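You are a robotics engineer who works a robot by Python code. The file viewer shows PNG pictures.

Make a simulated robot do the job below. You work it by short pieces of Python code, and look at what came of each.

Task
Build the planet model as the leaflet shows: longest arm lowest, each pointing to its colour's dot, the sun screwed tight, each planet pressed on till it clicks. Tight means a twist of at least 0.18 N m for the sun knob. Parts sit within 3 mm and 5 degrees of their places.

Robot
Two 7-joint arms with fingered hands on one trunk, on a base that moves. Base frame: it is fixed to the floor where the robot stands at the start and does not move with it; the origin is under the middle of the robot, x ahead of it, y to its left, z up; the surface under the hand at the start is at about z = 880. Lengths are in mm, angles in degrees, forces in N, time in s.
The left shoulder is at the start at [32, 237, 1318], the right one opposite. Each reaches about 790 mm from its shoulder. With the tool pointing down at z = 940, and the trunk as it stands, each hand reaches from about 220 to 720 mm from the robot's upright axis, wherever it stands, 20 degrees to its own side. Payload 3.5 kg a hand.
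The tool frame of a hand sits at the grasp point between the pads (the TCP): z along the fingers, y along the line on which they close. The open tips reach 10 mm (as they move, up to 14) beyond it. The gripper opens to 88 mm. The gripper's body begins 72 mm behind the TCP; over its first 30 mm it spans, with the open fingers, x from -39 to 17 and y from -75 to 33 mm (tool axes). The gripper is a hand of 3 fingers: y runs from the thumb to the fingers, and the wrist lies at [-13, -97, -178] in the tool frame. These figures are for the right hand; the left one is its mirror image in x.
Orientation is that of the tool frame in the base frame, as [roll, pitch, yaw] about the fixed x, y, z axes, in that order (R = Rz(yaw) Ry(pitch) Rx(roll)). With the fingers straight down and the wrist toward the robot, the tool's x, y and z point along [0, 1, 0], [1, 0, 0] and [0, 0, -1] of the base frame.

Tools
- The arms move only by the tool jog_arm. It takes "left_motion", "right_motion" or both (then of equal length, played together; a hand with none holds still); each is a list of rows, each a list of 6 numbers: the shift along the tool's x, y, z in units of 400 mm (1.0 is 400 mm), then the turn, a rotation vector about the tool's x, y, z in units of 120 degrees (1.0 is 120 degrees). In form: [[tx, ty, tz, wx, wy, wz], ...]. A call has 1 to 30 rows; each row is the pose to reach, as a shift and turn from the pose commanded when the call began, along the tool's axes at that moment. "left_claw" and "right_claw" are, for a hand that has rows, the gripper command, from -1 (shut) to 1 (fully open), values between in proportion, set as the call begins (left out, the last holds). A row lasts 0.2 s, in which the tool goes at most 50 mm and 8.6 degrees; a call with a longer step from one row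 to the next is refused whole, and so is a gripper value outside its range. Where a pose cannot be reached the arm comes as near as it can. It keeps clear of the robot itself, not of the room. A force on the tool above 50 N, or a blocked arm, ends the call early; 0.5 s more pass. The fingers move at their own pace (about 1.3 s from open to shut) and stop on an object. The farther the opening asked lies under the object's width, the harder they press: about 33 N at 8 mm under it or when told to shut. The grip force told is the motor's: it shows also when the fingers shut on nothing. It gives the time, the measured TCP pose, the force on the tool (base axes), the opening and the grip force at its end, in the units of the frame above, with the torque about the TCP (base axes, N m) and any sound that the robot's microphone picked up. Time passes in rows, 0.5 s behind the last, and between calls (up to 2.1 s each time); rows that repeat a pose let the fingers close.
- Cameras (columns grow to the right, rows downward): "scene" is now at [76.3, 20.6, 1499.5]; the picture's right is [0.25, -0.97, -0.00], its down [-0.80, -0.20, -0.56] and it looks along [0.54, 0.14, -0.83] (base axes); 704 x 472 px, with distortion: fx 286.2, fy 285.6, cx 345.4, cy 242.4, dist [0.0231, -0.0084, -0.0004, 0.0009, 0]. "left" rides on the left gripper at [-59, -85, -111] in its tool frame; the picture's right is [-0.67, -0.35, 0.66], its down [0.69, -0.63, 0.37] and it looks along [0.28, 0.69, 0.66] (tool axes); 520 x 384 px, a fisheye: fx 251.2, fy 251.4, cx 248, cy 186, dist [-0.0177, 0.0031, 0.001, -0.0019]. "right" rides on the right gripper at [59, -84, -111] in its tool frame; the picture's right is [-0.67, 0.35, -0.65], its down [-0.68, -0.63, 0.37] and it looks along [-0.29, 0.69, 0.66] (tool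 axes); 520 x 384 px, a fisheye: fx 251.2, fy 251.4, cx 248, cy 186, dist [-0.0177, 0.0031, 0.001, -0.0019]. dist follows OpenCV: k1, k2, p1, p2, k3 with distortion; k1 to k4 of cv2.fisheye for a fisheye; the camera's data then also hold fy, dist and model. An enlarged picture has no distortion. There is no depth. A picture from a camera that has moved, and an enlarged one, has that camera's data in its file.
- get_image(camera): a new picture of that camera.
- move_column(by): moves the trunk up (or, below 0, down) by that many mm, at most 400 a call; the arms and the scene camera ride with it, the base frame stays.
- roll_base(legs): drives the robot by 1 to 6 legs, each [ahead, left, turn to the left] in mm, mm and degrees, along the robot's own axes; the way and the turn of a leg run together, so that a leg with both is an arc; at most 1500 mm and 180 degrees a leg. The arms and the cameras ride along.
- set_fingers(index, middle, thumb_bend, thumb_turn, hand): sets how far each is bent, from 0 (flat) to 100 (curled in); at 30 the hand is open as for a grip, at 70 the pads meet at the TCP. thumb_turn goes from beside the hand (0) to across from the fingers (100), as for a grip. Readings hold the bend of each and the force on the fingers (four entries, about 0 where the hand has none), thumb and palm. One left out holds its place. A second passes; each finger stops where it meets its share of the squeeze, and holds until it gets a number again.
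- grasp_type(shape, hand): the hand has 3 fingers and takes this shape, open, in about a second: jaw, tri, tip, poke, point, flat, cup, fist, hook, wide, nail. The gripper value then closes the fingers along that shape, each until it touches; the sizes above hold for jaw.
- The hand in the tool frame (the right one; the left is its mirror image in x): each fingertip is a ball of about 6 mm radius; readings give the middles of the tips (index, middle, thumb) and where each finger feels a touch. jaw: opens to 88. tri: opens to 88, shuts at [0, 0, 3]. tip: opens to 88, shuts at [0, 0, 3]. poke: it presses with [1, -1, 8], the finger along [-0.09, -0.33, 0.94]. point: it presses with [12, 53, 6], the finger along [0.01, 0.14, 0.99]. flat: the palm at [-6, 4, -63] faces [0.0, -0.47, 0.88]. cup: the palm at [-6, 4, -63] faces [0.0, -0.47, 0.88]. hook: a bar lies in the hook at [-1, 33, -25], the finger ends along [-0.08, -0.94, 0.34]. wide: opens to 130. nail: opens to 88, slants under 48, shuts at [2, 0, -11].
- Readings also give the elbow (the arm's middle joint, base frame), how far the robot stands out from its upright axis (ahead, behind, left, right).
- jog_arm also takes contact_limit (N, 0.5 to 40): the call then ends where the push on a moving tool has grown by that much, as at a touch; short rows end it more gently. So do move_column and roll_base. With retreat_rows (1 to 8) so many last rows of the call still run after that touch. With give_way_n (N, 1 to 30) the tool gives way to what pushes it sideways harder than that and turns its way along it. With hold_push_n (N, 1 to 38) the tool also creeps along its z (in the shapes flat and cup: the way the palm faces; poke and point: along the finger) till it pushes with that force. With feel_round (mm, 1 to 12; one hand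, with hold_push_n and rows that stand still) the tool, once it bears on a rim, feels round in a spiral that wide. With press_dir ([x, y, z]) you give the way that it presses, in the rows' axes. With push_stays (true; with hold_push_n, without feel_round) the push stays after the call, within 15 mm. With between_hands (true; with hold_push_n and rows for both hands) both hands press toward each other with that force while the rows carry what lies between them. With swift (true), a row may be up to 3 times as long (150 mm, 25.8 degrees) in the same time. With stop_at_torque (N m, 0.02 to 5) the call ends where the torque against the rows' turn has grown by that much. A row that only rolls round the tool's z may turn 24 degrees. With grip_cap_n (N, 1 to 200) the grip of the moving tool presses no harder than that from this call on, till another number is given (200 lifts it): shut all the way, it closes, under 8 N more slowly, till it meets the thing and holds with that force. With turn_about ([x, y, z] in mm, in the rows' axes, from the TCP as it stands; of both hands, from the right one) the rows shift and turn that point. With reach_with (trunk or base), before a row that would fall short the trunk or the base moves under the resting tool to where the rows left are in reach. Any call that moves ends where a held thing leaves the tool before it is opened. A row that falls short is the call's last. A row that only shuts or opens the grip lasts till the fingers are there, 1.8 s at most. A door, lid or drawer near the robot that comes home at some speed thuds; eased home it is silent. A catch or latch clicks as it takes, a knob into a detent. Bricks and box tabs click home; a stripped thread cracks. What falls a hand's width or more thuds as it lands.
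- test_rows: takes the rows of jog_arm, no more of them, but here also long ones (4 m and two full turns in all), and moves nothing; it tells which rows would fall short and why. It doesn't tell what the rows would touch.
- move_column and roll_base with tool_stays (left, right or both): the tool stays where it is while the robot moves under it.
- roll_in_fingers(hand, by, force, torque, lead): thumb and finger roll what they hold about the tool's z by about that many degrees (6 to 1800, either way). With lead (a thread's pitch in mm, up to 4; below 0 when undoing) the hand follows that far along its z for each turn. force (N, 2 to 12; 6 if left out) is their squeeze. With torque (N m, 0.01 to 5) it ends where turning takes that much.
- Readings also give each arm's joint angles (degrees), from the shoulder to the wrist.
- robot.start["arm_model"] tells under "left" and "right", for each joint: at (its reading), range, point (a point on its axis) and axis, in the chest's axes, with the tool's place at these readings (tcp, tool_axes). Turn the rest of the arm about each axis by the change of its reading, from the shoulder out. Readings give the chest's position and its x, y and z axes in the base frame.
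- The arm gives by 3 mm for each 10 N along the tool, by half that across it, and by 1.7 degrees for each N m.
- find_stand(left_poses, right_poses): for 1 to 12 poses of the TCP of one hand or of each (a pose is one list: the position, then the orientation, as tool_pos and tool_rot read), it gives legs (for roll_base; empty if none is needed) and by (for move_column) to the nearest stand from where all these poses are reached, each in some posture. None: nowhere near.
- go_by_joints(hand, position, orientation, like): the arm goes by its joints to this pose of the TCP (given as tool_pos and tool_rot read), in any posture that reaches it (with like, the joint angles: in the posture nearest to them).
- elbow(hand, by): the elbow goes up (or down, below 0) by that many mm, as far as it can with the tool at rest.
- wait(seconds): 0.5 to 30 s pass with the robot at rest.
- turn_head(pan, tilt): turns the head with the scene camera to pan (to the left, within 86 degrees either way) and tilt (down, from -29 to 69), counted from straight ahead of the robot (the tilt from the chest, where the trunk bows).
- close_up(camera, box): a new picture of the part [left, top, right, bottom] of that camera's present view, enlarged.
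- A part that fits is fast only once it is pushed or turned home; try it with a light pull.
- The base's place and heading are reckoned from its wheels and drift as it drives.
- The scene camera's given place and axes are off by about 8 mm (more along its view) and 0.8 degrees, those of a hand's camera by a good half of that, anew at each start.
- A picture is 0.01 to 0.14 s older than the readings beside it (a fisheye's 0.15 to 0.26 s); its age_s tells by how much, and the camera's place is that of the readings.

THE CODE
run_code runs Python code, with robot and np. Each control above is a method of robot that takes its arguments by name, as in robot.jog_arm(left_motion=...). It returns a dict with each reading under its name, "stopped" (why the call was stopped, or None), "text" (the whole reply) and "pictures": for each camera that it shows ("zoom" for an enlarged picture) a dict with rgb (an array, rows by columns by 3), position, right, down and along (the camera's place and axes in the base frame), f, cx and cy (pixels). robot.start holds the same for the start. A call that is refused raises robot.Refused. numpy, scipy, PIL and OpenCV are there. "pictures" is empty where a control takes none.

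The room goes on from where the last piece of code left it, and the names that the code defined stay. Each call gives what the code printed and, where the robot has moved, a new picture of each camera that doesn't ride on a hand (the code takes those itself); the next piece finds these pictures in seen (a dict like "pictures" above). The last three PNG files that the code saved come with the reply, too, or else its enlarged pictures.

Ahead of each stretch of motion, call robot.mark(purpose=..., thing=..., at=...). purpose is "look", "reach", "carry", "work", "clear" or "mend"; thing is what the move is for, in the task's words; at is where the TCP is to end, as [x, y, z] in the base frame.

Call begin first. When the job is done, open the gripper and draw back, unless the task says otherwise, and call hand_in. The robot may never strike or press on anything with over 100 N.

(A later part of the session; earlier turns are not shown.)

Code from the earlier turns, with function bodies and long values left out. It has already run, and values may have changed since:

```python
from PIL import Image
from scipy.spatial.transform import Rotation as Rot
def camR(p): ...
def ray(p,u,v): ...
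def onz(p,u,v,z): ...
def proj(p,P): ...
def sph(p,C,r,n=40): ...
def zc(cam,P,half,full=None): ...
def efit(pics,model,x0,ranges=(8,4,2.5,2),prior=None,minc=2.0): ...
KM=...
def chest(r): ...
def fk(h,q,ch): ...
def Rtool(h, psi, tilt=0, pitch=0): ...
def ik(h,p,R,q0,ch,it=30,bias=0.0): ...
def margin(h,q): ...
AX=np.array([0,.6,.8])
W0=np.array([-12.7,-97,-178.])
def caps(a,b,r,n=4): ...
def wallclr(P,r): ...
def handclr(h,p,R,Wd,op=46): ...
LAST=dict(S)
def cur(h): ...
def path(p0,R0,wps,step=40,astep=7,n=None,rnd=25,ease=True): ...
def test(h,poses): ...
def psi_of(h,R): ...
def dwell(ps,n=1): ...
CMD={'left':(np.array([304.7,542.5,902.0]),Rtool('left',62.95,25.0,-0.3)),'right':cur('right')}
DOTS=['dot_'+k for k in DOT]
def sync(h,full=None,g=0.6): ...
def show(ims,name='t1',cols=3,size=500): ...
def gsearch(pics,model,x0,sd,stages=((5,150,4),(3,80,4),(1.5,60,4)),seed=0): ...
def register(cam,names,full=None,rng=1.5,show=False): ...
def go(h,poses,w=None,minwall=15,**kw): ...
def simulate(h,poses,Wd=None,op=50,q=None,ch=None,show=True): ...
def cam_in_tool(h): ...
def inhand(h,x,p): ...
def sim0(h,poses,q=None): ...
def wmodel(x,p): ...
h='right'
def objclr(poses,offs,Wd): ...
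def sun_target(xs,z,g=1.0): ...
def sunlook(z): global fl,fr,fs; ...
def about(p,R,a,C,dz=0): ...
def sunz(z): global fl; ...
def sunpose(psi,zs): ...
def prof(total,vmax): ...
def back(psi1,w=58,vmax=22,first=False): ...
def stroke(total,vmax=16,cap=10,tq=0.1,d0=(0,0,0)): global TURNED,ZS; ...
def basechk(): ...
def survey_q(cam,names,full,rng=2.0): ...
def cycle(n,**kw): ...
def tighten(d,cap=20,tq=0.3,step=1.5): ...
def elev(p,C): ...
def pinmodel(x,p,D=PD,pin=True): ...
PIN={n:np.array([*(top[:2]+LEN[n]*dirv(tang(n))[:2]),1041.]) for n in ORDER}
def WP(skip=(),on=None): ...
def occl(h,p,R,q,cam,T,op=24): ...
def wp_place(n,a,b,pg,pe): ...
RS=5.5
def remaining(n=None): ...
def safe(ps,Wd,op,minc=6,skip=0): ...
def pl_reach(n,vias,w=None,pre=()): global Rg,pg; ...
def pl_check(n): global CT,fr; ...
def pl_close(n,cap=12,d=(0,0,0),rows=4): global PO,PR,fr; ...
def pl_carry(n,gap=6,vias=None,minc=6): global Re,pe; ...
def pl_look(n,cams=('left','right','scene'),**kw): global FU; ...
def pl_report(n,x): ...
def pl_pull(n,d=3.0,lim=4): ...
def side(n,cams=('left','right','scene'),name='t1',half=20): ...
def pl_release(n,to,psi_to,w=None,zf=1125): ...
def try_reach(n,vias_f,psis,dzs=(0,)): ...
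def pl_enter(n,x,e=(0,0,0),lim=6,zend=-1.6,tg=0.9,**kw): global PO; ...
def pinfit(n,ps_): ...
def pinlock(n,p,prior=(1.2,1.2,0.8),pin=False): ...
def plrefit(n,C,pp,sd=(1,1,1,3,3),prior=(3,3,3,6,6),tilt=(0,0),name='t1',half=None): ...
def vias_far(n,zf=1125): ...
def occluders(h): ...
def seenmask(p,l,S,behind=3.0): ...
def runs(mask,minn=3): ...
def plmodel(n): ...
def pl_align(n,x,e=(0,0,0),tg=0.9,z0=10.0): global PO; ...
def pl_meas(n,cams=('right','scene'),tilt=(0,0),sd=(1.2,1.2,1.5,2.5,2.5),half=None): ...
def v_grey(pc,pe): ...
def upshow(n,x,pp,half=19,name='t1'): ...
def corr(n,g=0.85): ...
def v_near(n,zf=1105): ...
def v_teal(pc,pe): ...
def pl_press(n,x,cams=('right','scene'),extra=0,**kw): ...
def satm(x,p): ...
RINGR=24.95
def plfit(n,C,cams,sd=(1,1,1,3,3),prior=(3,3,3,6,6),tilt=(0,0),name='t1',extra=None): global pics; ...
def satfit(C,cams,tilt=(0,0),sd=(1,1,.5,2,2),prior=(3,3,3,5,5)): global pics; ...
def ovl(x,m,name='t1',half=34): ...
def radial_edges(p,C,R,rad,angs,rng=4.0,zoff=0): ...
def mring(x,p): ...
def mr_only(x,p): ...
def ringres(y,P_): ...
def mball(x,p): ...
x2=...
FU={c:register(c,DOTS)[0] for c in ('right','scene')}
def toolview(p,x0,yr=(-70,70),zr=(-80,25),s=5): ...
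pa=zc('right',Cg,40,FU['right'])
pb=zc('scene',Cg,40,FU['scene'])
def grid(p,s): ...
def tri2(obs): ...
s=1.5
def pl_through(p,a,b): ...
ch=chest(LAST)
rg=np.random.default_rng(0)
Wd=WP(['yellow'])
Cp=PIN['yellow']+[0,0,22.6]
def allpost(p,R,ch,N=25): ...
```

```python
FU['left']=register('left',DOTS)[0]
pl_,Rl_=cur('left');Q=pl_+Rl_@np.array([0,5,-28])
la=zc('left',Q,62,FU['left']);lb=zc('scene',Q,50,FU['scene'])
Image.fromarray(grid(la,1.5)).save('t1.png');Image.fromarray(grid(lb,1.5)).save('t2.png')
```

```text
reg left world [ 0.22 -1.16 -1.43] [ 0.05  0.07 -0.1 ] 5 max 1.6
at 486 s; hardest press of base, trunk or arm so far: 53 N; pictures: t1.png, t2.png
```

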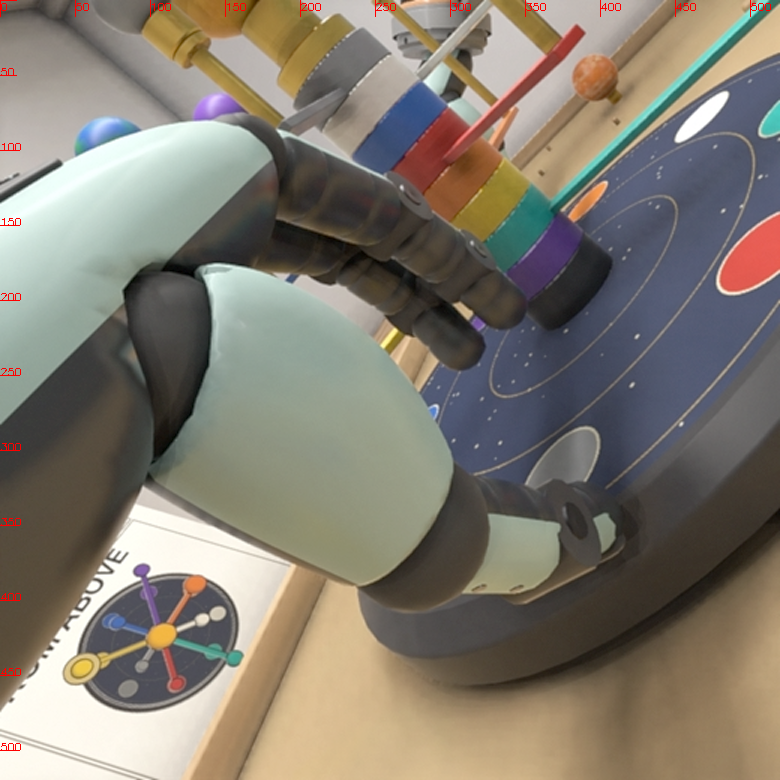

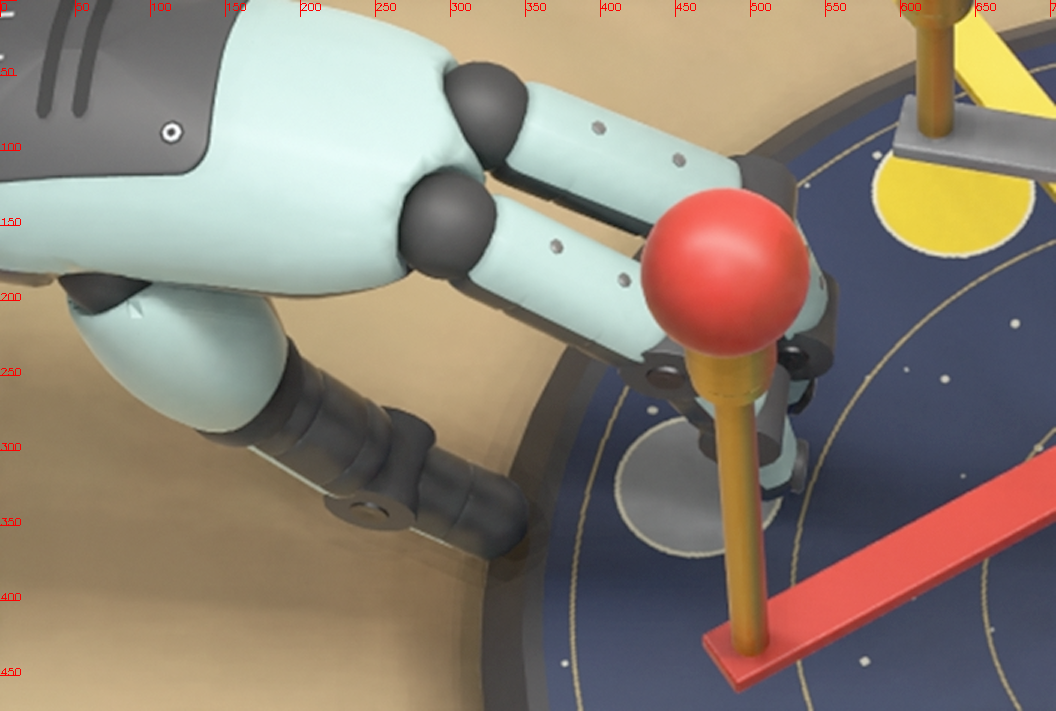

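```python
def intl(P): 
    return inhand('left',[*P,0,0,0],la)[0]
for nm,a,b in [('thumb IP hub',(573,521),(370,513)),('index PIP hub',(410,195),(665,378)),('index MCP',(255,143),(447,222)),('thumb tip',(612,512),(492,516))]:
    X,e=tri2([(la,np.array(a)/1.5),(lb,np.array(b)/1.5)]);print(nm,intl(X).round(1),e)
def onx(p,uv,x0,hh):
    o,d=ray(p,*uv);pt,Rt=cam_in_tool(hh);d=Rt@camR(p).T@d;return pt+d*(x0-pt[0])/d[0]
for x0 in (-12,-14,-16,-18): print(x0,'DIP',onx(la,np.array([478,250])/1.5,x0,'left').round(1),'PIP',onx(la,np.array([410,195])/1.5,x0,'left').round(1))
print('tip',onx(la,np.array([502,303])/1.5,-6.1,'left'))
X,e=tri2([(la,np.array([573,521])/1.5),(lb,np.array([370,513])/1.5)])
pl_,Rl_=cur('left')
for x0 in (12,14,16,18,20):
    o,d=ray(lb,792/1.5,357/1.5);o=Rl_.T@(o-pl_);d=Rl_.T@d;print('mid DIP inner hub x',x0-10,(o+d*(x0-10-o[0])/d[0]).round(1))
```

```text
thumb IP hub [ -7.1 -33.5 -16.6] [0.35, 0.35]
index PIP hub [-14.1  33.6 -32. ] [0.13, 0.13]
index MCP [-10.9  25.  -68.8] [1.51, 1.51]
thumb tip [ -1.8 -26.6   2.6] [2.46, 2.46]
-12 DIP [-12.   30.3 -11.1] PIP [-12.   38.8 -28.3]
-14 DIP [-14.   25.5 -15.5] PIP [-14.   33.7 -32. ]
-16 DIP [-16.   20.8 -20. ] PIP [-16.   28.5 -35.7]
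-18 DIP [-18.   16.  -24.4] PIP [-18.   23.4 -39.4]
tip [-6.1  23.98 -0.27]
mid DIP inner hub x 2 [ 2.  36.9 -9. ]
mid DIP inner hub x 4 [ 4.  35.  -6.8]
mid DIP inner hub x 6 [ 6.  33.2 -4.6]
mid DIP inner hub x 8 [ 8.  31.4 -2.3]
mid DIP inner hub x 10 [10.  29.5 -0.1]
at 486 s; hardest press of base, trunk or arm so far: 53 N; pictures: none, as the robot has not moved
```

```python
def handsph2(op):
    y=op/2+6.5;L=[list(W0)+[52],list(W0+AX*50)+[36],list(W0+AX*80)+[37],[-11,-45,-90,30],[-10,-10,-88,27],[-4,10,-82,19],[62,-88,-118,20],[35,-75,-118,14]]
    for x,x2 in ((5,10),(-9,-14)):
        L+=caps([x,y,3.3],[x+(x2-x)*.2,y+3.5,-13.5],7.3)+caps([x+(x2-x)*.2,y+3.5,-13.5],[x+(x2-x)*.4,0.6*y+19,-31],8.5)+caps([x+(x2-x)*.4,0.6*y+19,-31],[x2,25,-69],10,6)
    L+=caps([0,-y,3],[0,-y-9,-17],7.3)+caps([0,-y-9,-17],[0,-y*0.5-26,-42],9)+caps([0,-y*0.5-24,-50],[2,-30,-72],16)
    return np.array(L,float)
def hclr2(p,R,Wd,op):
    s=handsph2(op);C=p+s[:,:3]@R.T;D=np.linalg.norm(C[:,None]-Wd[None,:,:3],axis=2)-s[:,3:]-Wd[None,:,3];i,j=np.unravel_index(D.argmin(),D.shape);return D.min(),s[i].round(),Wd[j].round()
W2=WP(['yellow']);W2=W2[np.linalg.norm(W2[:,:2]-Cp[:2],axis=1)>8]
for psi in range(165,246,10):
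    R_=Rtool(h,psi,0,52);p_=Cp-R_@np.array([-2.4,-1,3]);on=[v for v in allpost(p_,R_,ch,20) if v[4][5]<0]
    print(psi,hclr2(p_,R_,W2,28),('margin %.0f fore %.0f wall %.0f'%on[0][1:4],on[0][4].round(),on[0][5].round()) if on else '')
Cy=np.array([577.3,-29.8,911.])
p0,R0=CMD[h];Rg=Rtool(h,110,0,-3);pg=Cy-Rg@np.array([-2.4,-1,2.8])
ps1=[(p0,R0)]*2+path(p0,R0,[(p0+[-2,3,42],R0),(pg+[0,0,52],Rg)],astep=8,rnd=15)
q,o=simulate(h,ps1,WP(['yellow']),op=60);print(o.round().T)
print(test(h,ps1)['text'])
```

```text
165 (np.float64(25.383353885189628), array([  8.,  29., -46.,  10.]), array([ 473.,  257., 1058.,    9.])) ('margin 2 fore 129 wall 392', array([ 91., -21., -60.,  19.,  87., -96., -79.]), array([ 289.,  103., 1284.]))
175 (np.float64(17.21335220085075), array([  9.,  28., -54.,  10.]), array([ 473.,  257., 1058.,    9.])) ('margin 13 fore 129 wall 362', array([ 101.,  -10., -101.,   37.,  124.,  -80.,  -85.]), array([ 317.,   74., 1324.]))
185 (np.float64(11.551612534426097), array([  9.,  28., -54.,  10.]), array([ 473.,  257., 1058.,    9.])) ('margin 15 fore 115 wall 328', array([ 84.,  -8., -64.,  45.,  88., -99., -88.]), array([ 328.,   41., 1264.]))
195 (np.float64(10.733013137447022), array([  9.,  28., -54.,  10.]), array([ 473.,  257., 1058.,    9.])) ('margin 21 fore 116 wall 309', array([ 89.,  -2., -79.,  51., 100., -88., -97.]), array([ 342.,   22., 1291.]))
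205 (np.float64(11.535437855507821), array([-13.,  28., -54.,  10.]), array([ 473.,  257., 1058.,    9.])) ('margin 25 fore 114 wall 299', array([  95.,    2.,  -91.,   55.,  111.,  -76., -110.]), array([ 349.,   13., 1321.]))
215 (np.float64(10.904803150746266), array([-13.,  28., -54.,  10.]), array([ 473.,  257., 1058.,    9.])) ('margin 26 fore 109 wall 279', array([  85.,    3.,  -73.,   57.,   98.,  -88., -118.]), array([ 351.,   -7., 1276.]))
225 (np.float64(14.16588899482484), array([ 10.,  25., -69.,  10.]), array([ 474.,  205., 1068.,   23.])) ('margin 29 fore 108 wall 273', array([  91.,    6.,  -85.,   58.,  109.,  -76., -133.]), array([ 357.,  -13., 1308.]))
235 (np.float64(12.703094021723388), array([-14.,  25., -69.,  10.]), array([ 474.,  205., 1068.,   23.])) ('margin 28 fore 108 wall 263', array([  86.,    7.,  -77.,   57.,  105.,  -81., -144.]), array([ 357.,  -23., 1287.]))
245 (np.float64(7.016190152240787), array([  9.,  28., -54.,  10.]), array([ 552.,  209., 1061.,   12.])) ('margin 17 fore 105 wall 266', array([  76.,    3.,  -57.,   55.,   94.,  -95., -155.]), array([ 346.,  -20., 1242.]))
sim right 17 rows err 0.1 margin 19 elbowwall 66 clr 72 q [  64.   19.  -29.   21.  119. -111.  -72.] elbow [ 345. -131. 1211.]
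[[  0.   0.   0.   0.   0.   0.   0.   0.   0.   0.   0.   0.   0.   0.   0.   0.   0.]
 [ 45.  45.  45.  46.  48.  51.  52.  54.  54.  54.  53.  52.  49.  42.  35.  27.  19.]
 [100. 100.  98.  95.  85.  76.  70.  66.  67.  71.  78.  87.  98. 111. 124. 139. 156.]
 [ 78.  78.  77.  77.  81.  78.  76.  73.  72.  72.  72.  74.  77.  77.  78.  79.  80.]]
test: every row is in reach
right fingertips at the last pose, as now bent (base frame): [[567.0, -22.0, 964.0], [581.0, -15.0, 963.0], [579.0, -41.0, 962.0]]
every row is in reach
right fingertips at the last pose, as now bent (base frame): [[567.0, -22.0, 964.0], [581.0, -15.0, 963.0], [579.0, -41.0, 962.0]]
at 486 s; hardest press of base, trunk or arm so far: 53 N; pictures: scene
```

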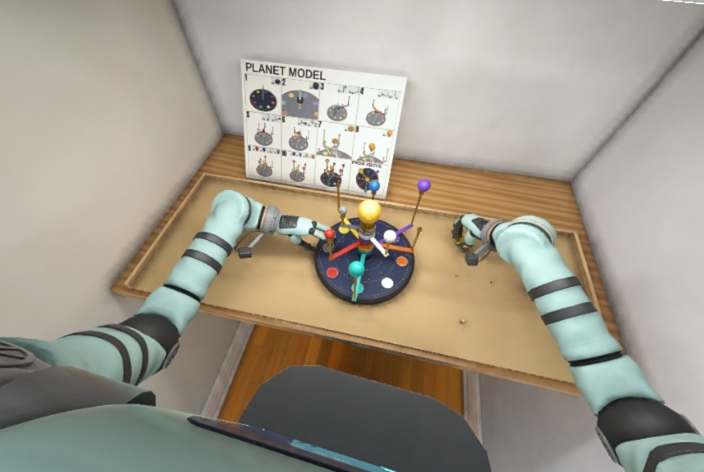

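```python
for psi,pit,z in [(110,-3,911),(110,4,908.5),(100,4,908.5),(100,-3,911),(120,4,908.5)]:
    Rg=Rtool(h,psi,0,pit);pg=np.array([577.3,-29.8,z])-Rg@np.array([-2.4,-1,2.8])
    ps=path(p0,R0,[(p0+[-2,3,42],R0),(pg+[0,0,52],Rg),(pg,Rg)],astep=8,rnd=15)
    print(psi,pit);q,o=simulate(h,ps,WP(['yellow']),op=60)
    print(test(h,ps)['text'][:400])
    for dz in (-30,-60):
        c2=chest(LAST);c2=(c2[0]+[0,0,dz],c2[1]);q,o=simulate(h,ps,WP(['yellow']),op=60,ch=c2)
```

```text
110 -3
sim right 17 rows err 18.3 margin 16 elbowwall 67 clr 72 q [  57.   16.  -10.   25.   98. -111.  -74.] elbow [ 328. -129. 1175.]
test: right hand would fall short: row 16, 17 (row 16: the arm is stretched; short by 18.0 mm and 0.0 degrees; the last pose is in reach with the trunk moved by -150.0 mm; with reach_with the robot looks for a place from which the rows are in reach)
right fingertips at the last pose, as now bent (base frame): [[567.0, -22.0, 912.0], [581.0, -15.0, 911.0], [579.0, -41.0, 910.0]]
right hand would fall short: row 16, 17 (row 16: the arm is stretched; short by 18.0 mm and 0.0 degrees; the last pose is in reach with the trunk moved by -150.0 mm; with reach_with the robot looks for a place from which the rows are in reach)
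right fingertips at the last pose, as now bent (base frame): [[567.0, -22.0, 912.0], [581.0, -15.0, 911.0], [579.0, -41.0, 910.0]]
sim right 17 rows err 5.6 margin 0 elbowwall 64 clr 72 q [  74.   12.  -29.    2.  116. -105.  -92.] elbow [ 359.  -76. 1223.]
sim right 17 rows err 0.1 margin 23 elbowwall 64 clr 72 q [  62.   20.  -26.   25.  117. -114.  -68.] elbow [ 342. -137. 1146.]
110 4
sim right 17 rows err 40.9 margin 7 elbowwall 69 clr 70 q [ 65.  14. -31.   9. 107. -99. -84.] elbow [ 346.  -98. 1210.]
test: every row is in reach
right fingertips at the last pose, as now bent (base frame): [[567.0, -22.0, 908.0], [581.0, -15.0, 907.0], [579.0, -41.0, 909.0]]
every row is in reach
right fingertips at the last pose, as now bent (base frame): [[567.0, -22.0, 908.0], [581.0, -15.0, 907.0], [579.0, -41.0, 909.0]]
sim right 17 rows err 0.0 margin 25 elbowwall 67 clr 70 q [  61.   19.  -30.   27.  110. -106.  -70.] elbow [ 338. -131. 1164.]
sim right 17 rows err 0.1 margin 35 elbowwall 66 clr 70 q [  59.   21.  -28.   37.  111. -112.  -61.] elbow [ 334. -148. 1131.]
100 4
sim right 16 rows err 0.2 margin 27 elbowwall 70 clr 71 q [ 57.  19. -31.  29. 106. -96. -68.] elbow [ 327. -138. 1176.]
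test: every row is in reach
right fingertips at the last pose, as now bent (base frame): [[569.0, -21.0, 908.0], [583.0, -16.0, 907.0], [578.0, -41.0, 909.0]]
every row is in reach
right fingertips at the last pose, as now bent (base frame): [[569.0, -21.0, 908.0], [583.0, -16.0, 907.0], [578.0, -41.0, 909.0]]
sim right 16 rows err 0.0 margin 37 elbowwall 67 clr 71 q [  55.   22.  -29.   39.  107. -101.  -59.] elbow [ 322. -156. 1142.]
sim right 16 rows err 0.1 margin 44 elbowwall 67 clr 71 q [  54.   24.  -27.   46.  108. -106.  -52.] elbow [ 321. -166. 1114.]
100 -3
sim right 16 rows err 0.5 margin 10 elbowwall 66 clr 73 q [ 62.  16. -29.  12. 114. -97. -79.] elbow [ 341. -118. 1199.]
test: every row is in reach
right fingertips at the last pose, as now bent (base frame): [[569.0, -20.0, 911.0], [583.0, -16.0, 911.0], [578.0, -41.0, 910.0]]
every row is in reach
right fingertips at the last pose, as now bent (base frame): [[569.0, -20.0, 911.0], [583.0, -16.0, 911.0], [578.0, -41.0, 910.0]]
sim right 16 rows err 0.0 margin 31 elbowwall 64 clr 73 q [  56.   22.  -26.   33.  113. -102.  -65.] elbow [ 326. -153. 1148.]
sim right 16 rows err 0.1 margin 39 elbowwall 64 clr 73 q [  55.   24.  -24.   41.  114. -107.  -56.] elbow [ 322. -167. 1117.]
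120 4
sim right 19 rows err 13.8 margin 20 elbowwall 69 clr 69 q [  58.   14.  -12.   25.   91. -114.  -78.] elbow [ 332. -117. 1181.]
test: right hand would fall short: row 18, 19 (row 18: the arm is stretched; short by 20.0 mm and 0.0 degrees; the last pose is in reach with the trunk moved by -150.0 mm; with reach_with the robot looks for a place from which the rows are in reach)
right fingertips at the last pose, as now bent (base frame): [[566.0, -24.0, 908.0], [578.0, -15.0, 907.0], [581.0, -41.0, 909.0]]
right hand would fall short: row 18, 19 (row 18: the arm is stretched; short by 20.0 mm and 0.0 degrees; the last pose is in reach with the trunk moved by -150.0 mm; with reach_with the robot looks for a place from which the rows are in reach)
right fingertips at the last pose, as now bent (base frame): [[566.0, -24.0, 908.0], [578.0, -15.0, 907.0], [581.0, -41.0, 909.0]]
sim right 19 rows err 5.5 margin 0 elbowwall 66 clr 69 q [  73.   11.  -34.    2.  112. -107.  -92.] elbow [ 357.  -72. 1214.]
sim right 19 rows err 0.1 margin 21 elbowwall 66 clr 69 q [  65.   18.  -29.   23.  113. -116.  -73.] elbow [ 348. -120. 1156.]
at 486 s; hardest press of base, trunk or arm so far: 53 N; pictures: scene
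```

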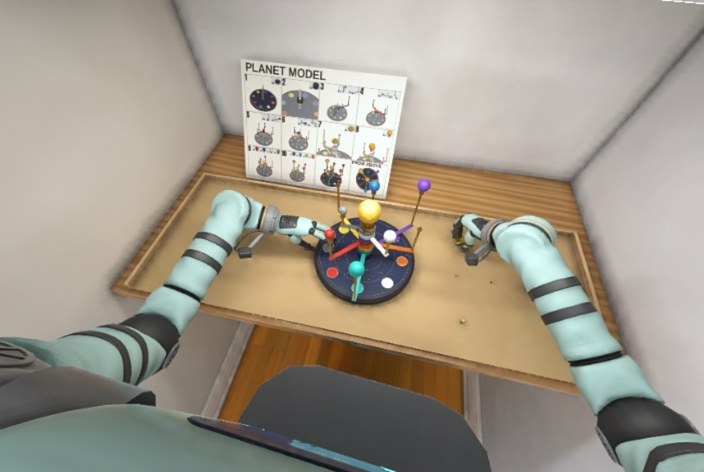

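```python
def satgrip(C,a,alpha=53,delta=18,off=(-2.4,-1,2.8)):
    a=np.array(a,float);a/=np.linalg.norm(a);psi=np.degrees(np.arctan2(-a[1],-a[0]));tl=np.degrees(np.arccos(a[2]))
    Rg=Rot.from_rotvec(-a*np.radians(delta)).as_matrix()@Rtool(h,psi,0,alpha-tl)
    return C-Rg@np.array(off),Rg
ay=np.array([0.29,-0.79,0.54]);Cy=np.array([577.3,-29.8,910.])
for dl in (-18,18):
    pg,Rg=satgrip(Cy,ay,53,dl);print(dl,Rg.T@ay,psi_of(h,Rg),(pg+Rg@W0).round())
pg,Rg=satgrip(Cy,[0.26,-0.72,0.61],53,18)
p0,R0=CMD[h];ph=pg-Rg[:,2]*50
ps=[(p0,R0)]+path(p0,R0,[(p0+[-2,3,42],R0),(ph,Rg)],astep=8,rnd=15)
q,o=simulate(h,ps+[(pg,Rg)],WP(['yellow']),op=60);print(o.round().T);print(sim0(h,ps)[1][:,2].min())
print(test(h,ps+[(pg,Rg)])['text'][:300])
def satpts(C,a):
    a=np.array(a,float);a/=np.linalg.norm(a);u=np.cross(a,[0,0,1.]);u=u/np.linalg.norm(u) if np.linalg.norm(u)>1e-6 else np.array([1.,0,0]);v=np.cross(a,u)
    return np.array([[*C,14.8]]+[[*(C+r_*(u*np.cos(t)+v*np.sin(t))),0.8] for r_ in (18,21,24.2) for t in np.arange(0,6.28,0.08)]+[[*(C-a*t),5.5] for t in (14,17,19)])
SP=satpts(np.array([577.3,-29.8,911.]),ay)
print([round(float(hclr2(p,R,SP,60)[0]),1) for p,R in ps])
```

```text
-18 [ 0.  -0.8 -0.6] [120.89 -15.09   2.89] [ 599. -139. 1082.]
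18 [ 0.  -0.8 -0.6] [99.43 15.09  2.89] [ 651. -124. 1077.]
sim right 16 rows err 26.4 margin 19 elbowwall 77 clr 70 q [  58.    9.   20.   25.   65. -119.  -56.] elbow [ 330. -110. 1176.]
[[  0.   0.   0.   0.   0.   0.   0.   0.   0.   0.   0.   0.  11.  16.  22.  26.]
 [ 45.  45.  46.  48.  50.  51.  52.  51.  50.  48.  37.  19.  21.  23.  23.  23.]
 [100.  98.  95.  87.  80.  77.  78.  84.  95. 110. 129. 162. 164. 169. 175. 177.]
 [ 78.  77.  77.  81.  79.  77.  74.  72.  71.  70.  70.  71.  72.  73.  74.  76.]]
  plain: err 23.4 margin 19 wall [100.  98.  95.  87.  80.  77.  78.  84.  95. 110. 129. 162. 165. 167. 169.] [  64.   16.  -19.   21.  104. -117.  -50.]
76.90362164331259
test: right hand would fall short: row 13, 14, 15, 16 (row 13: the arm is stretched; short by 2.0 mm and 4.0 degrees; the last pose is in reach with the trunk moved by -150.0 mm; with reach_with the robot looks for a place from which the rows are in reach)
right fingertips at the last pose, as now bent (base frame): [[569.0, -20.0, 911.0], [583.0, -16.0, 906.0], [577.0, -41.0, 911.0]]
right hand would fall short: row 13, 14, 15, 16 (row 13: the arm is stretched; short by 2.0 mm and 4.0 degrees; the last pose is in reach with the trunk moved by -150.0 mm; with reach_with the robot looks for a place from which the rows are in reach)
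right fingertips at the last pose, as now bent (b
[12.1, 10.3, 18.8, 19.9, 19.3, 19.9, 21.9, 25.0, 28.1, 29.5, 31.4, 31.9, 31.0, 30.3, 29.7]
at 486 s; hardest press of base, trunk or arm so far: 53 N; pictures: scene
```

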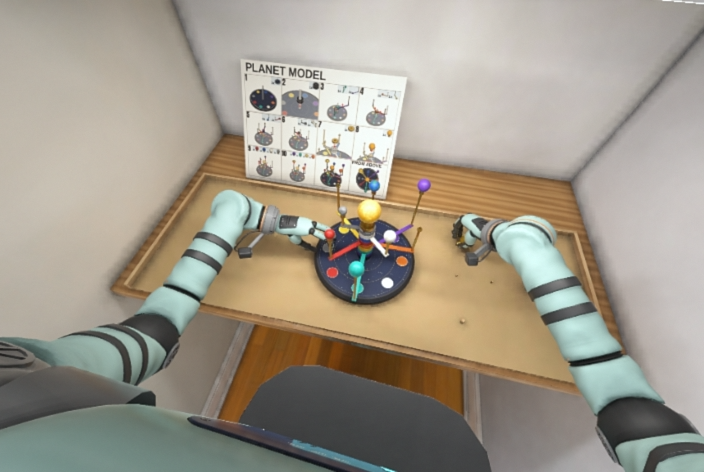

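```python
for a_ in (ay,[0.26,-0.70,0.665]):
  for dl in (-10,-20,-30,-40,-50):
    pg,Rg=satgrip(Cy,a_,53,dl);ph=pg-Rg[:,2]*50
    ps=path(p0,R0,[(p0+[-2,3,42],R0),(ph,Rg)],astep=8,rnd=15)+[(pg-Rg[:,2]*25,Rg),(pg,Rg)]
    s=handsph2(60);Cw=pg+s[:,:3]@Rg.T
    print(dl,psi_of(h,Rg),'lowest',(Cw[:,2]-s[:,3]).min().round(),'cam z',Cw[6].round(),hclr2(pg,Rg,WP(['yellow']),60)[0].round(),end=' ');q,o=simulate(h,ps,WP(['yellow']),op=60)
```

```text
-10 [116.17  -8.42   3.87] lowest 900.0 cam z [ 546. -150. 1014.] 76.0 sim right 18 rows err 6.0 margin 0 elbowwall 60 clr 74 q [  68.   13.  -34.    2.  121. -102. -102.] elbow [ 350.  -91. 1220.]
-20 [122.05 -16.75   2.56] lowest 900.0 cam z [ 544. -158. 1003.] 64.0 sim right 19 rows err 0.2 margin 24 elbowwall 53 clr 64 q [  56.   21.  -30.   26.  118. -100.  -99.] elbow [ 325. -148. 1174.]
-30 [127.67 -24.89   0.42] lowest 899.0 cam z [ 544. -166.  992.] 54.0 sim right 20 rows err 0.3 margin 34 elbowwall 45 clr 54 q [  51.   24.  -31.   36.  119.  -97. -106.] elbow [ 309. -171. 1156.]
-40 [132.94 -32.79  -2.48] lowest 897.0 cam z [ 547. -173.  980.] 47.0 sim right 22 rows err 0.3 margin 39 elbowwall 38 clr 47 q [  47.   26.  -31.   41.  120.  -95. -115.] elbow [ 297. -186. 1146.]
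-50 [137.78 -40.42  -6.07] lowest 894.0 cam z [ 552. -179.  969.] 43.0 sim right 23 rows err 0.3 margin 39 elbowwall 30 clr 43 q [  45.   27.  -31.   44.  122.  -92. -126.] elbow [ 288. -195. 1139.]
-10 [116.4   -7.48  -5.08] lowest 898.0 cam z [ 540. -134. 1029.] 84.0 sim right 19 rows err 0.3 margin 29 elbowwall 64 clr 69 q [ 56.  20. -33.  31. 109. -99. -83.] elbow [ 326. -143. 1174.]
-20 [122.33 -14.89  -6.25] lowest 896.0 cam z [ 539. -144. 1019.] 78.0 sim right 20 rows err 0.3 margin 40 elbowwall 57 clr 70 q [ 52.  23. -34.  42. 109. -96. -89.] elbow [ 312. -166. 1159.]
-30 [128.07 -22.16  -8.16] lowest 894.0 cam z [ 540. -153. 1009.] 68.0 sim right 21 rows err 0.2 margin 45 elbowwall 48 clr 68 q [ 48.  26. -34.  48. 110. -93. -98.] elbow [ 300. -184. 1149.]
-40 [133.57 -29.25 -10.77] lowest 892.0 cam z [ 543. -161.  999.] 60.0 sim right 22 rows err 0.2 margin 45 elbowwall 40 clr 60 q [  46.   28.  -35.   52.  111.  -90. -109.] elbow [ 290. -197. 1143.]
-50 [138.75 -36.13 -14.02] lowest 889.0 cam z [ 549. -169.  989.] 55.0 sim right 23 rows err 0.2 margin 45 elbowwall 31 clr 55 q [  44.   30.  -35.   54.  113.  -87. -120.] elbow [ 281. -207. 1138.]
at 486 s; hardest press of base, trunk or arm so far: 53 N; pictures: none, as the robot has not moved
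```

```python
pg,Rg=satgrip(Cy,[0.275,-0.75,0.60],53,-25);ph=pg-Rg[:,2]*48
p0,R0=CMD[h]
ps=[(p0,R0)]+path(p0,R0,[(p0+[-2,3,42],R0),(ph,Rg)],astep=8,rnd=15)
print([round(float(hclr2(p,R,SP,60)[0]),1) for p,R in ps])
assert safe(ps,WP(['yellow']),60)
robot.mark(purpose='mend',thing='yellow planet',at=[float(v) for v in pg.round()])
r=go(h,dwell(ps),w=58)
FU={c:register(c,DOTS)[0] for c in ('right','scene')}
pa=zc('right',Cy,45,FU['right']);pb=zc('scene',Cy,50,FU['scene'])
show([pa['rgb'],pb['rgb']],'t1',2,700);show([FU['right']['rgb']],'t2',1,700)
```

```text
[12.1, 10.3, 17.7, 20.0, 19.1, 18.9, 19.8, 21.5, 24.1, 27.2, 28.6, 29.8, 29.4, 28.9, 28.5, 28.2, 28.1, 28.1, 28.0]
sim right 19 rows err 0.2 margin 45 elbowwall 51 clr 72 q [  47.   31.  -33.   57.  118. -100.  -85.] elbow [ 294. -211. 1157.]
  plain: err 0.2 margin 45 wall [100.  98.  95.  87.  78.  69.  61.  55.  52.  51.  52.  54.  57.  61.  65.  69.  72.  75.  78.] [  47.   31.  -33.   57.  118. -100.  -85.]
  clr [ 78.  77.  77.  81.  78.  76.  74.  72.  72.  74.  77.  80.  81.  84.  88.  92.  96.  99. 101.]
test: every row is in reach
right fingertips at the last pose, as now bent (base frame): [[552.0, -33.0, 952.0], [562.0, -23.0, 956.0], [568.0, -48.0, 955.0]]
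t=490.6 right [561.1 -38.3 957.6] psi/tilt/pitch [124.82 -19.82  -2.45] F [0.2, 1.8, 0.5] T [-0.01, -0.01, 0.0] w 57.9 g 0.1 stop: None
   q [47.0, 31.5, -32.0, 58.5, 118.1, -100.8, -84.1] elbow [292.9, -214.1, 1155.2] wall 74
   meas-cmd [1.49 0.12 0.69] [ 0.07 -0.01 -0.06] ff [0.0, 0.1, 0.0, 0.1, 0.0, 0.0]
reg right world [ 0.61 -0.16 -0.87] [-0.21 -0.19 -0.06] 1 max 0.2
reg scene world [-0.05 -0.09  0.  ] [-0.01  0.01  0.  ] 6 max 0.2
at 491 s; hardest press of base, trunk or arm so far: 53 N; pictures: scene, t1.png, t2.png
```

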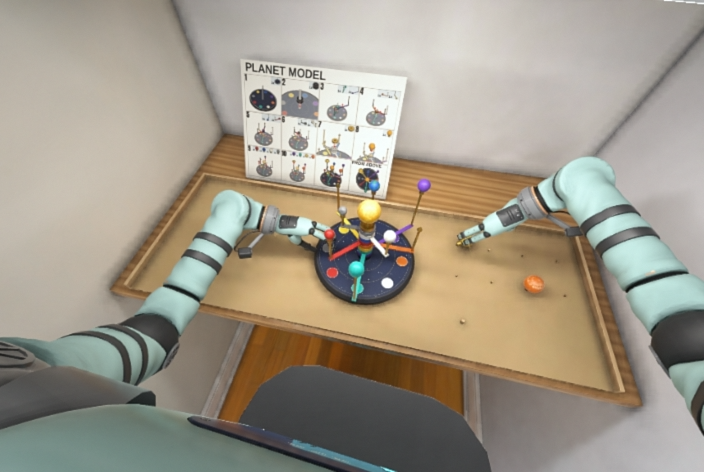

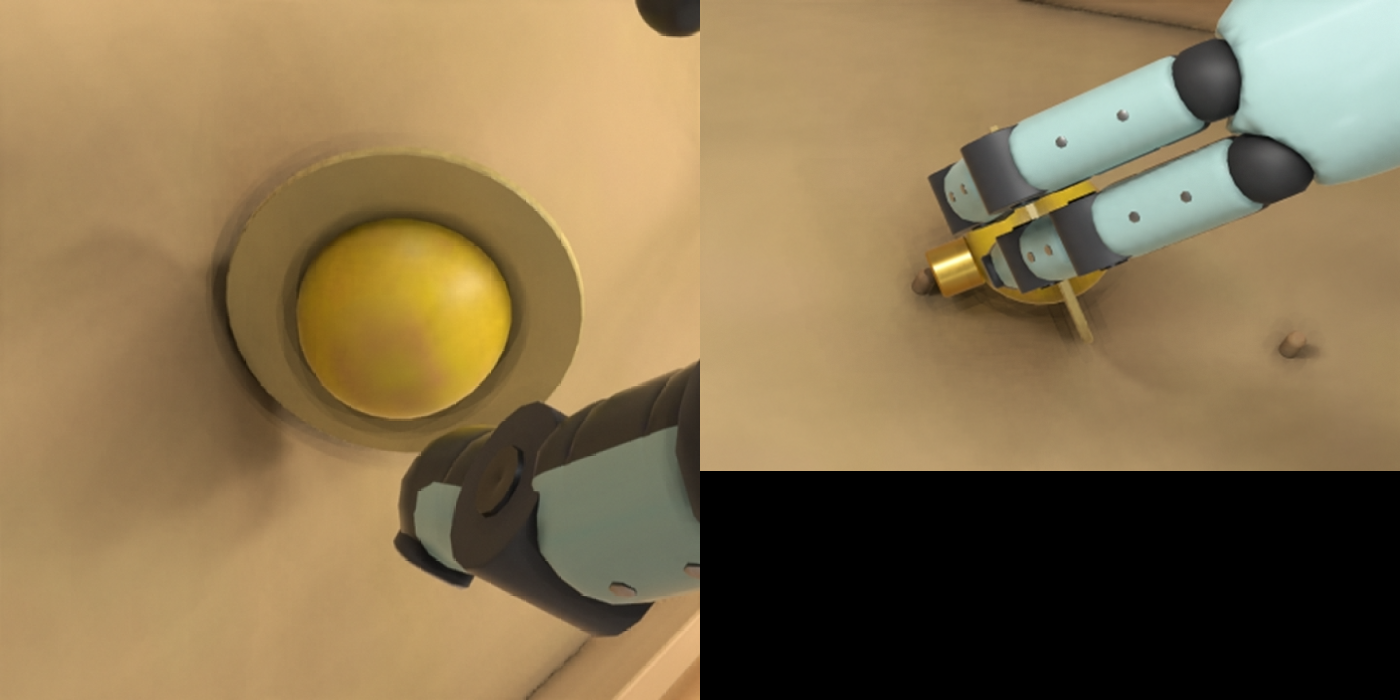

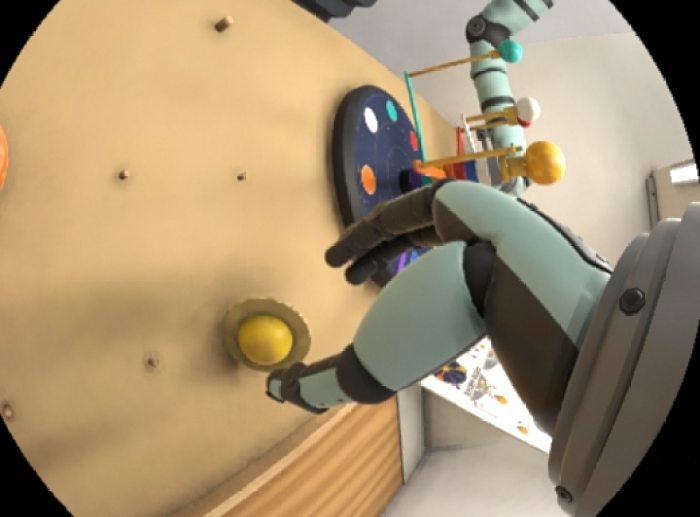

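```python
sync('right',FU['right'],0.3)
def axis_of(az,el): return np.array([np.cos(np.radians(el))*np.cos(np.radians(az)),np.cos(np.radians(el))*np.sin(np.radians(az)),np.sin(np.radians(el))])
def frame_of(a):
    u=np.cross([0,0,1.],a) if abs(a[2])<0.999 else np.array([1.,0,0]);u/=np.linalg.norm(u);return np.stack([u,np.cross(a,u),a],1)
pa=zc('right',Cy,34,FU['right']);pb=zc('scene',Cy+[-2,4,-3],34,FU['scene']);pics=[pa,pb]
Image.fromarray(grid(pa,1.5)).save('t1.png');Image.fromarray(grid(pb,1.5)).save('t2.png')
```

```text
sync right cam [ 0.44 -0.47  0.46] tool [1.49 0.12 0.69] rot [-0.1  -0.14 -0.08]
at 491 s; hardest press of base, trunk or arm so far: 53 N; pictures: t1.png, t2.png
```

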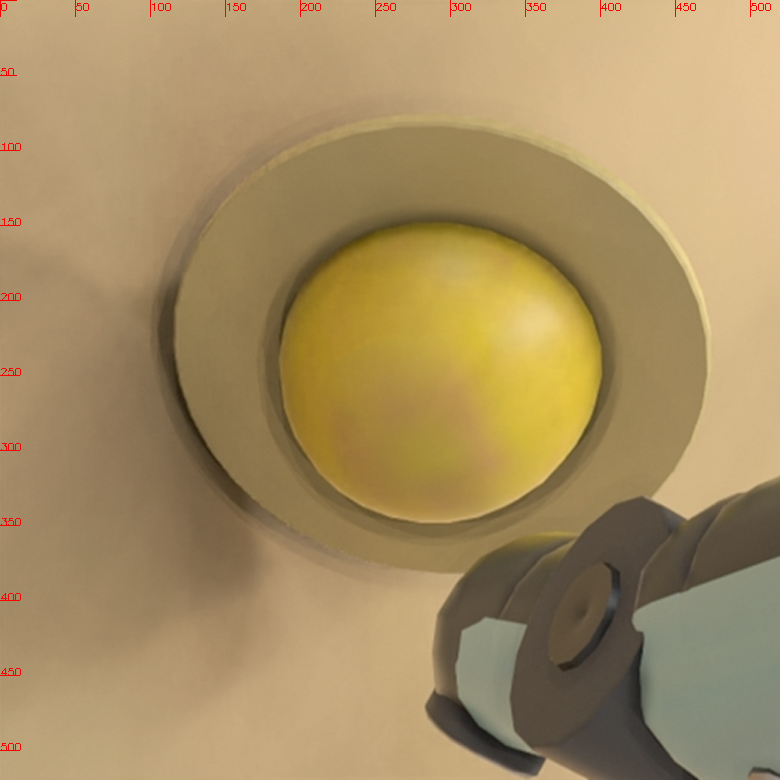

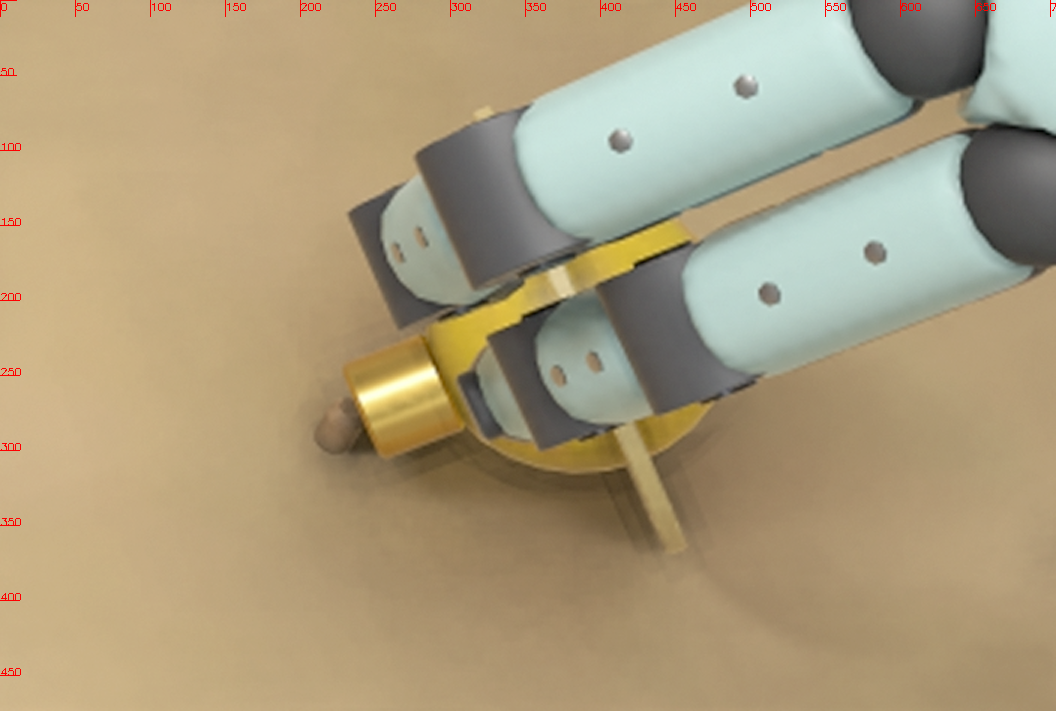

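```python
print(pl_through(pb,(482,108),(678,551)))
def ringpts(C,a,r_,z,n_=90,t0=0,t1=360):
    F=frame_of(a);t=np.radians(np.linspace(t0,t1,n_));return C+a*z+r_*(np.cos(t)[:,None]*F[:,0]+np.sin(t)[:,None]*F[:,1])
def stemsil(p,C,a,t0=14.3,t1=22.3):
    v=C-a*18-p['position'];u=np.cross(a,v);u/=np.linalg.norm(u);t=np.linspace(t0,t1,10)[:,None]
    return [C-a*t+u*RS,C-a*t-u*RS]
MASK={}
def msat(x,p):
    C=np.array(x[:3]);a=axis_of(x[3],x[4]);S=sph(p,C,14.8,72)
    if p['cam']=='right': cand=[ringpts(C,a,RINGR-0.05,0.75),S,ringpts(C,a,14.78,0.75,72)]
    else: cand=[S]+stemsil(p,C,a)+[ringpts(C,a,RS,-22.6,36),ringpts(C,a,RINGR,0.75),ringpts(C,a,RINGR,-0.75)]
    if id(p) not in MASK:
        o=[]
        for i,l in enumerate(cand):
            uv=proj(p,l)*1.5;v=p['position']-C;v/=np.linalg.norm(v)
            if p['cam']=='right':
                ok=[~((uv[:,0]>450)&(uv[:,1]>480)),(l-C)@a>1.5,(l-C)@v>2][i]
            else:
                ok=[(uv[:,1]>440)&((uv[:,0]<610)|(uv[:,0]>670)),np.ones(len(l),bool),np.ones(len(l),bool),(l-(C-a*22.6))@v>1,(uv[:,1]>440)&((l-C)@v>3),(uv[:,1]>440)&((l-C)@v>3)][i]
            o+=[(i,k) for k in runs(ok)]
        MASK[id(p)]=o
    return [cand[i][k] for i,k in MASK[id(p)]]
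x0=[577.3,-29.8,910.6,-70,33]
for p in pics: msat(x0,p)
for P_ in ([pa],[pb],pics):
    x,s=max([gsearch(P_,msat,x0,(1.2,1.2,1.2,3,3),seed=k) for k in range(2)],key=lambda a:a[1]);x2,e=efit(P_,msat,x,ranges=(3,2),prior=(3,3,3,6,6));print([p['cam'] for p in P_],x,x2,'e %.2f'%e)
    if P_==[pa] if len(P_)==1 and P_[0] is pa else False: xr=x2
ovl(x2,msat,half=32)
```

```text
code244:8: RuntimeWarning: divide by zero encountered in divide
  o,d1=ray(p,a[0]/s,a[1]/s);_,d2=ray(p,b[0]/s,b[1]/s);d1/=np.linalg.norm(d1);d2/=np.linalg.norm(d2)
Traceback (most recent call last):
  File "code255", line 1, in <module>
    print(pl_through(pb,(482,108),(678,551)))
          ~~~~~~~~~~^^^^^^^^^^^^^^^^^^^^^^^^
  File "code244", line 8, in pl_through
    o,d1=ray(p,a[0]/s,a[1]/s);_,d2=ray(p,b[0]/s,b[1]/s);d1/=np.linalg.norm(d1);d2/=np.linalg.norm(d2)
         ~~~^^^^^^^^^^^^^^^^^
  File "code5", line 15, in ray
    d=camR(p)@np.array([x,y,1.]); return np.array(p['position'],float),d/np.linalg.norm(d)
              ~~~~~~~~^^^^^^^^^^
ValueError: setting an array element with a sequence. The requested array has an inhomogeneous shape after 1 dimensions. The detected shape was (3,) + inhomogeneous part.
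at 491 s; hardest press of base, trunk or arm so far: 53 N; pictures: none, as the robot has not moved
```

```python
s=1.5;print(pl_through(pb,(482,108),(678,551)))
def ringpts(C,a,r_,z,n_=90,t0=0,t1=360):
    F=frame_of(a);t=np.radians(np.linspace(t0,t1,n_));return C+a*z+r_*(np.cos(t)[:,None]*F[:,0]+np.sin(t)[:,None]*F[:,1])
def stemsil(p,C,a,t0=14.3,t1=22.3):
    v=C-a*18-p['position'];u=np.cross(a,v);u/=np.linalg.norm(u);t=np.linspace(t0,t1,10)[:,None]
    return [C-a*t+u*RS,C-a*t-u*RS]
MASK={}
def msat(x,p):
    C=np.array(x[:3]);a=axis_of(x[3],x[4]);S=sph(p,C,14.8,72)
    if p['cam']=='right': cand=[ringpts(C,a,RINGR-0.05,0.75),S,ringpts(C,a,14.78,0.75,72)]
    else: cand=[S]+stemsil(p,C,a)+[ringpts(C,a,RS,-22.6,36),ringpts(C,a,RINGR,0.75),ringpts(C,a,RINGR,-0.75)]
    if id(p) not in MASK:
        o=[]
        for i,l in enumerate(cand):
            uv=proj(p,l)*1.5;v=p['position']-C;v/=np.linalg.norm(v)
            if p['cam']=='right':
                ok=[~((uv[:,0]>450)&(uv[:,1]>480)),(l-C)@a>1.5,(l-C)@v>2][i]
            else:
                ok=[(uv[:,1]>440)&((uv[:,0]<610)|(uv[:,0]>670)),np.ones(len(l),bool),np.ones(len(l),bool),(l-(C-a*22.6))@v>1,(uv[:,1]>440)&((l-C)@v>3),(uv[:,1]>440)&((l-C)@v>3)][i]
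            o+=[(i,k) for k in runs(ok)]
        MASK[id(p)]=o
    return [cand[i][k] for i,k in MASK[id(p)]]
x0=[577.3,-29.8,910.6,-70,33]
for p in pics: msat(x0,p)
XS=[]
for P_ in ([pa],[pb],pics):
    x,s_=max([gsearch(P_,msat,x0,(1.2,1.2,1.2,3,3),seed=k) for k in range(2)],key=lambda a:a[1]);x2,e=efit(P_,msat,x,ranges=(3,2),prior=(3,3,3,6,6));print([p['cam'] for p in P_],x,x2,'e %.2f'%e);XS.append(x2)
ovl(x2,msat,half=32)
```

```text
(array([ 0.32, -0.8 ,  0.52]), array([575.23, -28.45, 913.94]))
['right'] [577.44 -29.9  912.61 -67.24  30.83] [577.41 -30.   912.7  -67.58  30.55] e 0.26
['scene'] [578.01 -29.15 910.25 -66.95  30.88] [577.86 -29.22 910.16 -67.7   30.77] e 0.26
['right', 'scene'] [577.8  -28.79 911.23 -67.04  32.1 ] [577.65 -28.8  911.26 -66.79  31.88] e 0.43
at 491 s; hardest press of base, trunk or arm so far: 53 N; pictures: t1.png
```

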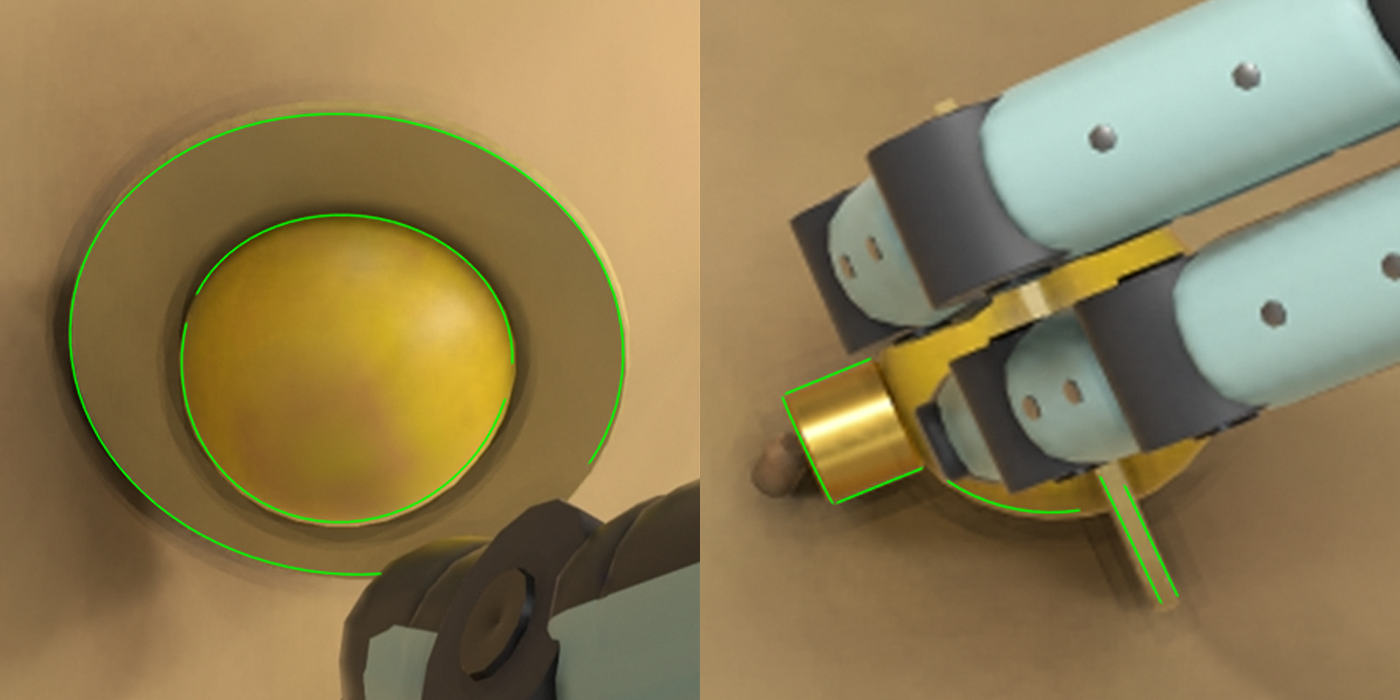

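```python
Cy=np.array([577.2,-28.7,911.7]);ay=axis_of(-67.6,30.7)
POF=np.array([-2.3,-0.8,2.6])
for dl in (-25,-30,-35):
    pg,Rg=satgrip(Cy,ay,53,dl,POF);print(dl,psi_of(h,Rg),end=' ');simulate(h,path(*CMD[h],[(pg-Rg[:,2]*28,Rg),(pg,Rg)],astep=6,rnd=12),WP(['yellow']),op=58)
pg,Rg=satgrip(Cy,ay,53,-29,POF)
ps=path(*CMD[h],[(pg-Rg[:,2]*28,Rg),(pg,Rg)],astep=6,rnd=12,step=14)
SP=satpts(Cy,ay)
print([round(float(hclr2(p,R,SP,58)[0]),1) for p,R in ps])
s_=handsph2(58);print('lowest',((pg+s_[:,:3]@Rg.T)[:,2]-s_[:,3]).min())
assert safe(ps,WP(['yellow']),58)
r=go(h,dwell(ps),contact_limit=4)
FU={c:register(c,DOTS)[0] for c in ('right','scene')}
pa=zc('right',Cy,40,FU['right']);pb=zc('scene',Cy,40,FU['scene']);pics=[pa,pb]
Image.fromarray(grid(pa,1.5)).save('t1.png');Image.fromarray(grid(pb,1.5)).save('t2.png')
```

```text
-25 [127.16 -21.35   3.51] sim right 3 rows err 0.1 margin 21 elbowwall 89 clr 61 q [  56.   20.  -29.   23.  121. -102. -107.] elbow [ 327. -146. 1176.]
-30 [129.93 -25.49   2.32] sim right 3 rows err 0.3 margin 27 elbowwall 85 clr 56 q [  53.   22.  -28.   29.  120. -102. -109.] elbow [ 318. -159. 1164.]
-35 [132.6  -29.55   0.93] sim right 4 rows err 0.1 margin 31 elbowwall 81 clr 53 q [  51.   23.  -27.   33.  120. -101. -113.] elbow [ 311. -166. 1156.]
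[22.1, 16.3, 14.1, 13.3, 11.8]
lowest 901.5216497170791
sim right 5 rows err 0.0 margin 26 elbowwall 84 clr 57 q [  54.   22.  -28.   28.  120. -102. -109.] elbow [ 320. -156. 1167.]
  plain: err 0.0 margin 26 wall [ 84.  96. 109. 121. 131.] [  54.   22.  -28.   28.  120. -102. -109.]
  clr [90. 76. 67. 61. 57.]
test: every row is in reach
right fingertips at the last pose, as now bent (base frame): [[549.0, -5.0, 908.0], [559.0, 3.0, 915.0], [597.0, -58.0, 909.0]]
t=493.3 right [574.6 -30.2 911.1] psi/tilt/pitch [129.42 -24.62   2.45] F [0.1, 0.0, 0.2] T [0.02, -0.01, 0.0] w 57.9 g 0.0 stop: None
   q [53.3, 21.9, -28.0, 29.2, 120.1, -102.0, -108.2] elbow [318.0, -159.0, 1164.7] wall 128
   meas-cmd [ 0.32 -0.05 -2.04] [-0.11 -0.04  0.05] ff [0.0, 0.0, 0.0, 0.0, 0.0, 0.1]
reg right world [ 0.   -0.59 -1.15] [-0.06 -0.02 -0.06] 3 max 1.0
reg scene world [-0.04 -0.1   0.02] [-0.    0.02  0.01] 6 max 0.3
at 493 s; hardest press of base, trunk or arm so far: 53 N; pictures: scene, t1.png, t2.png
```

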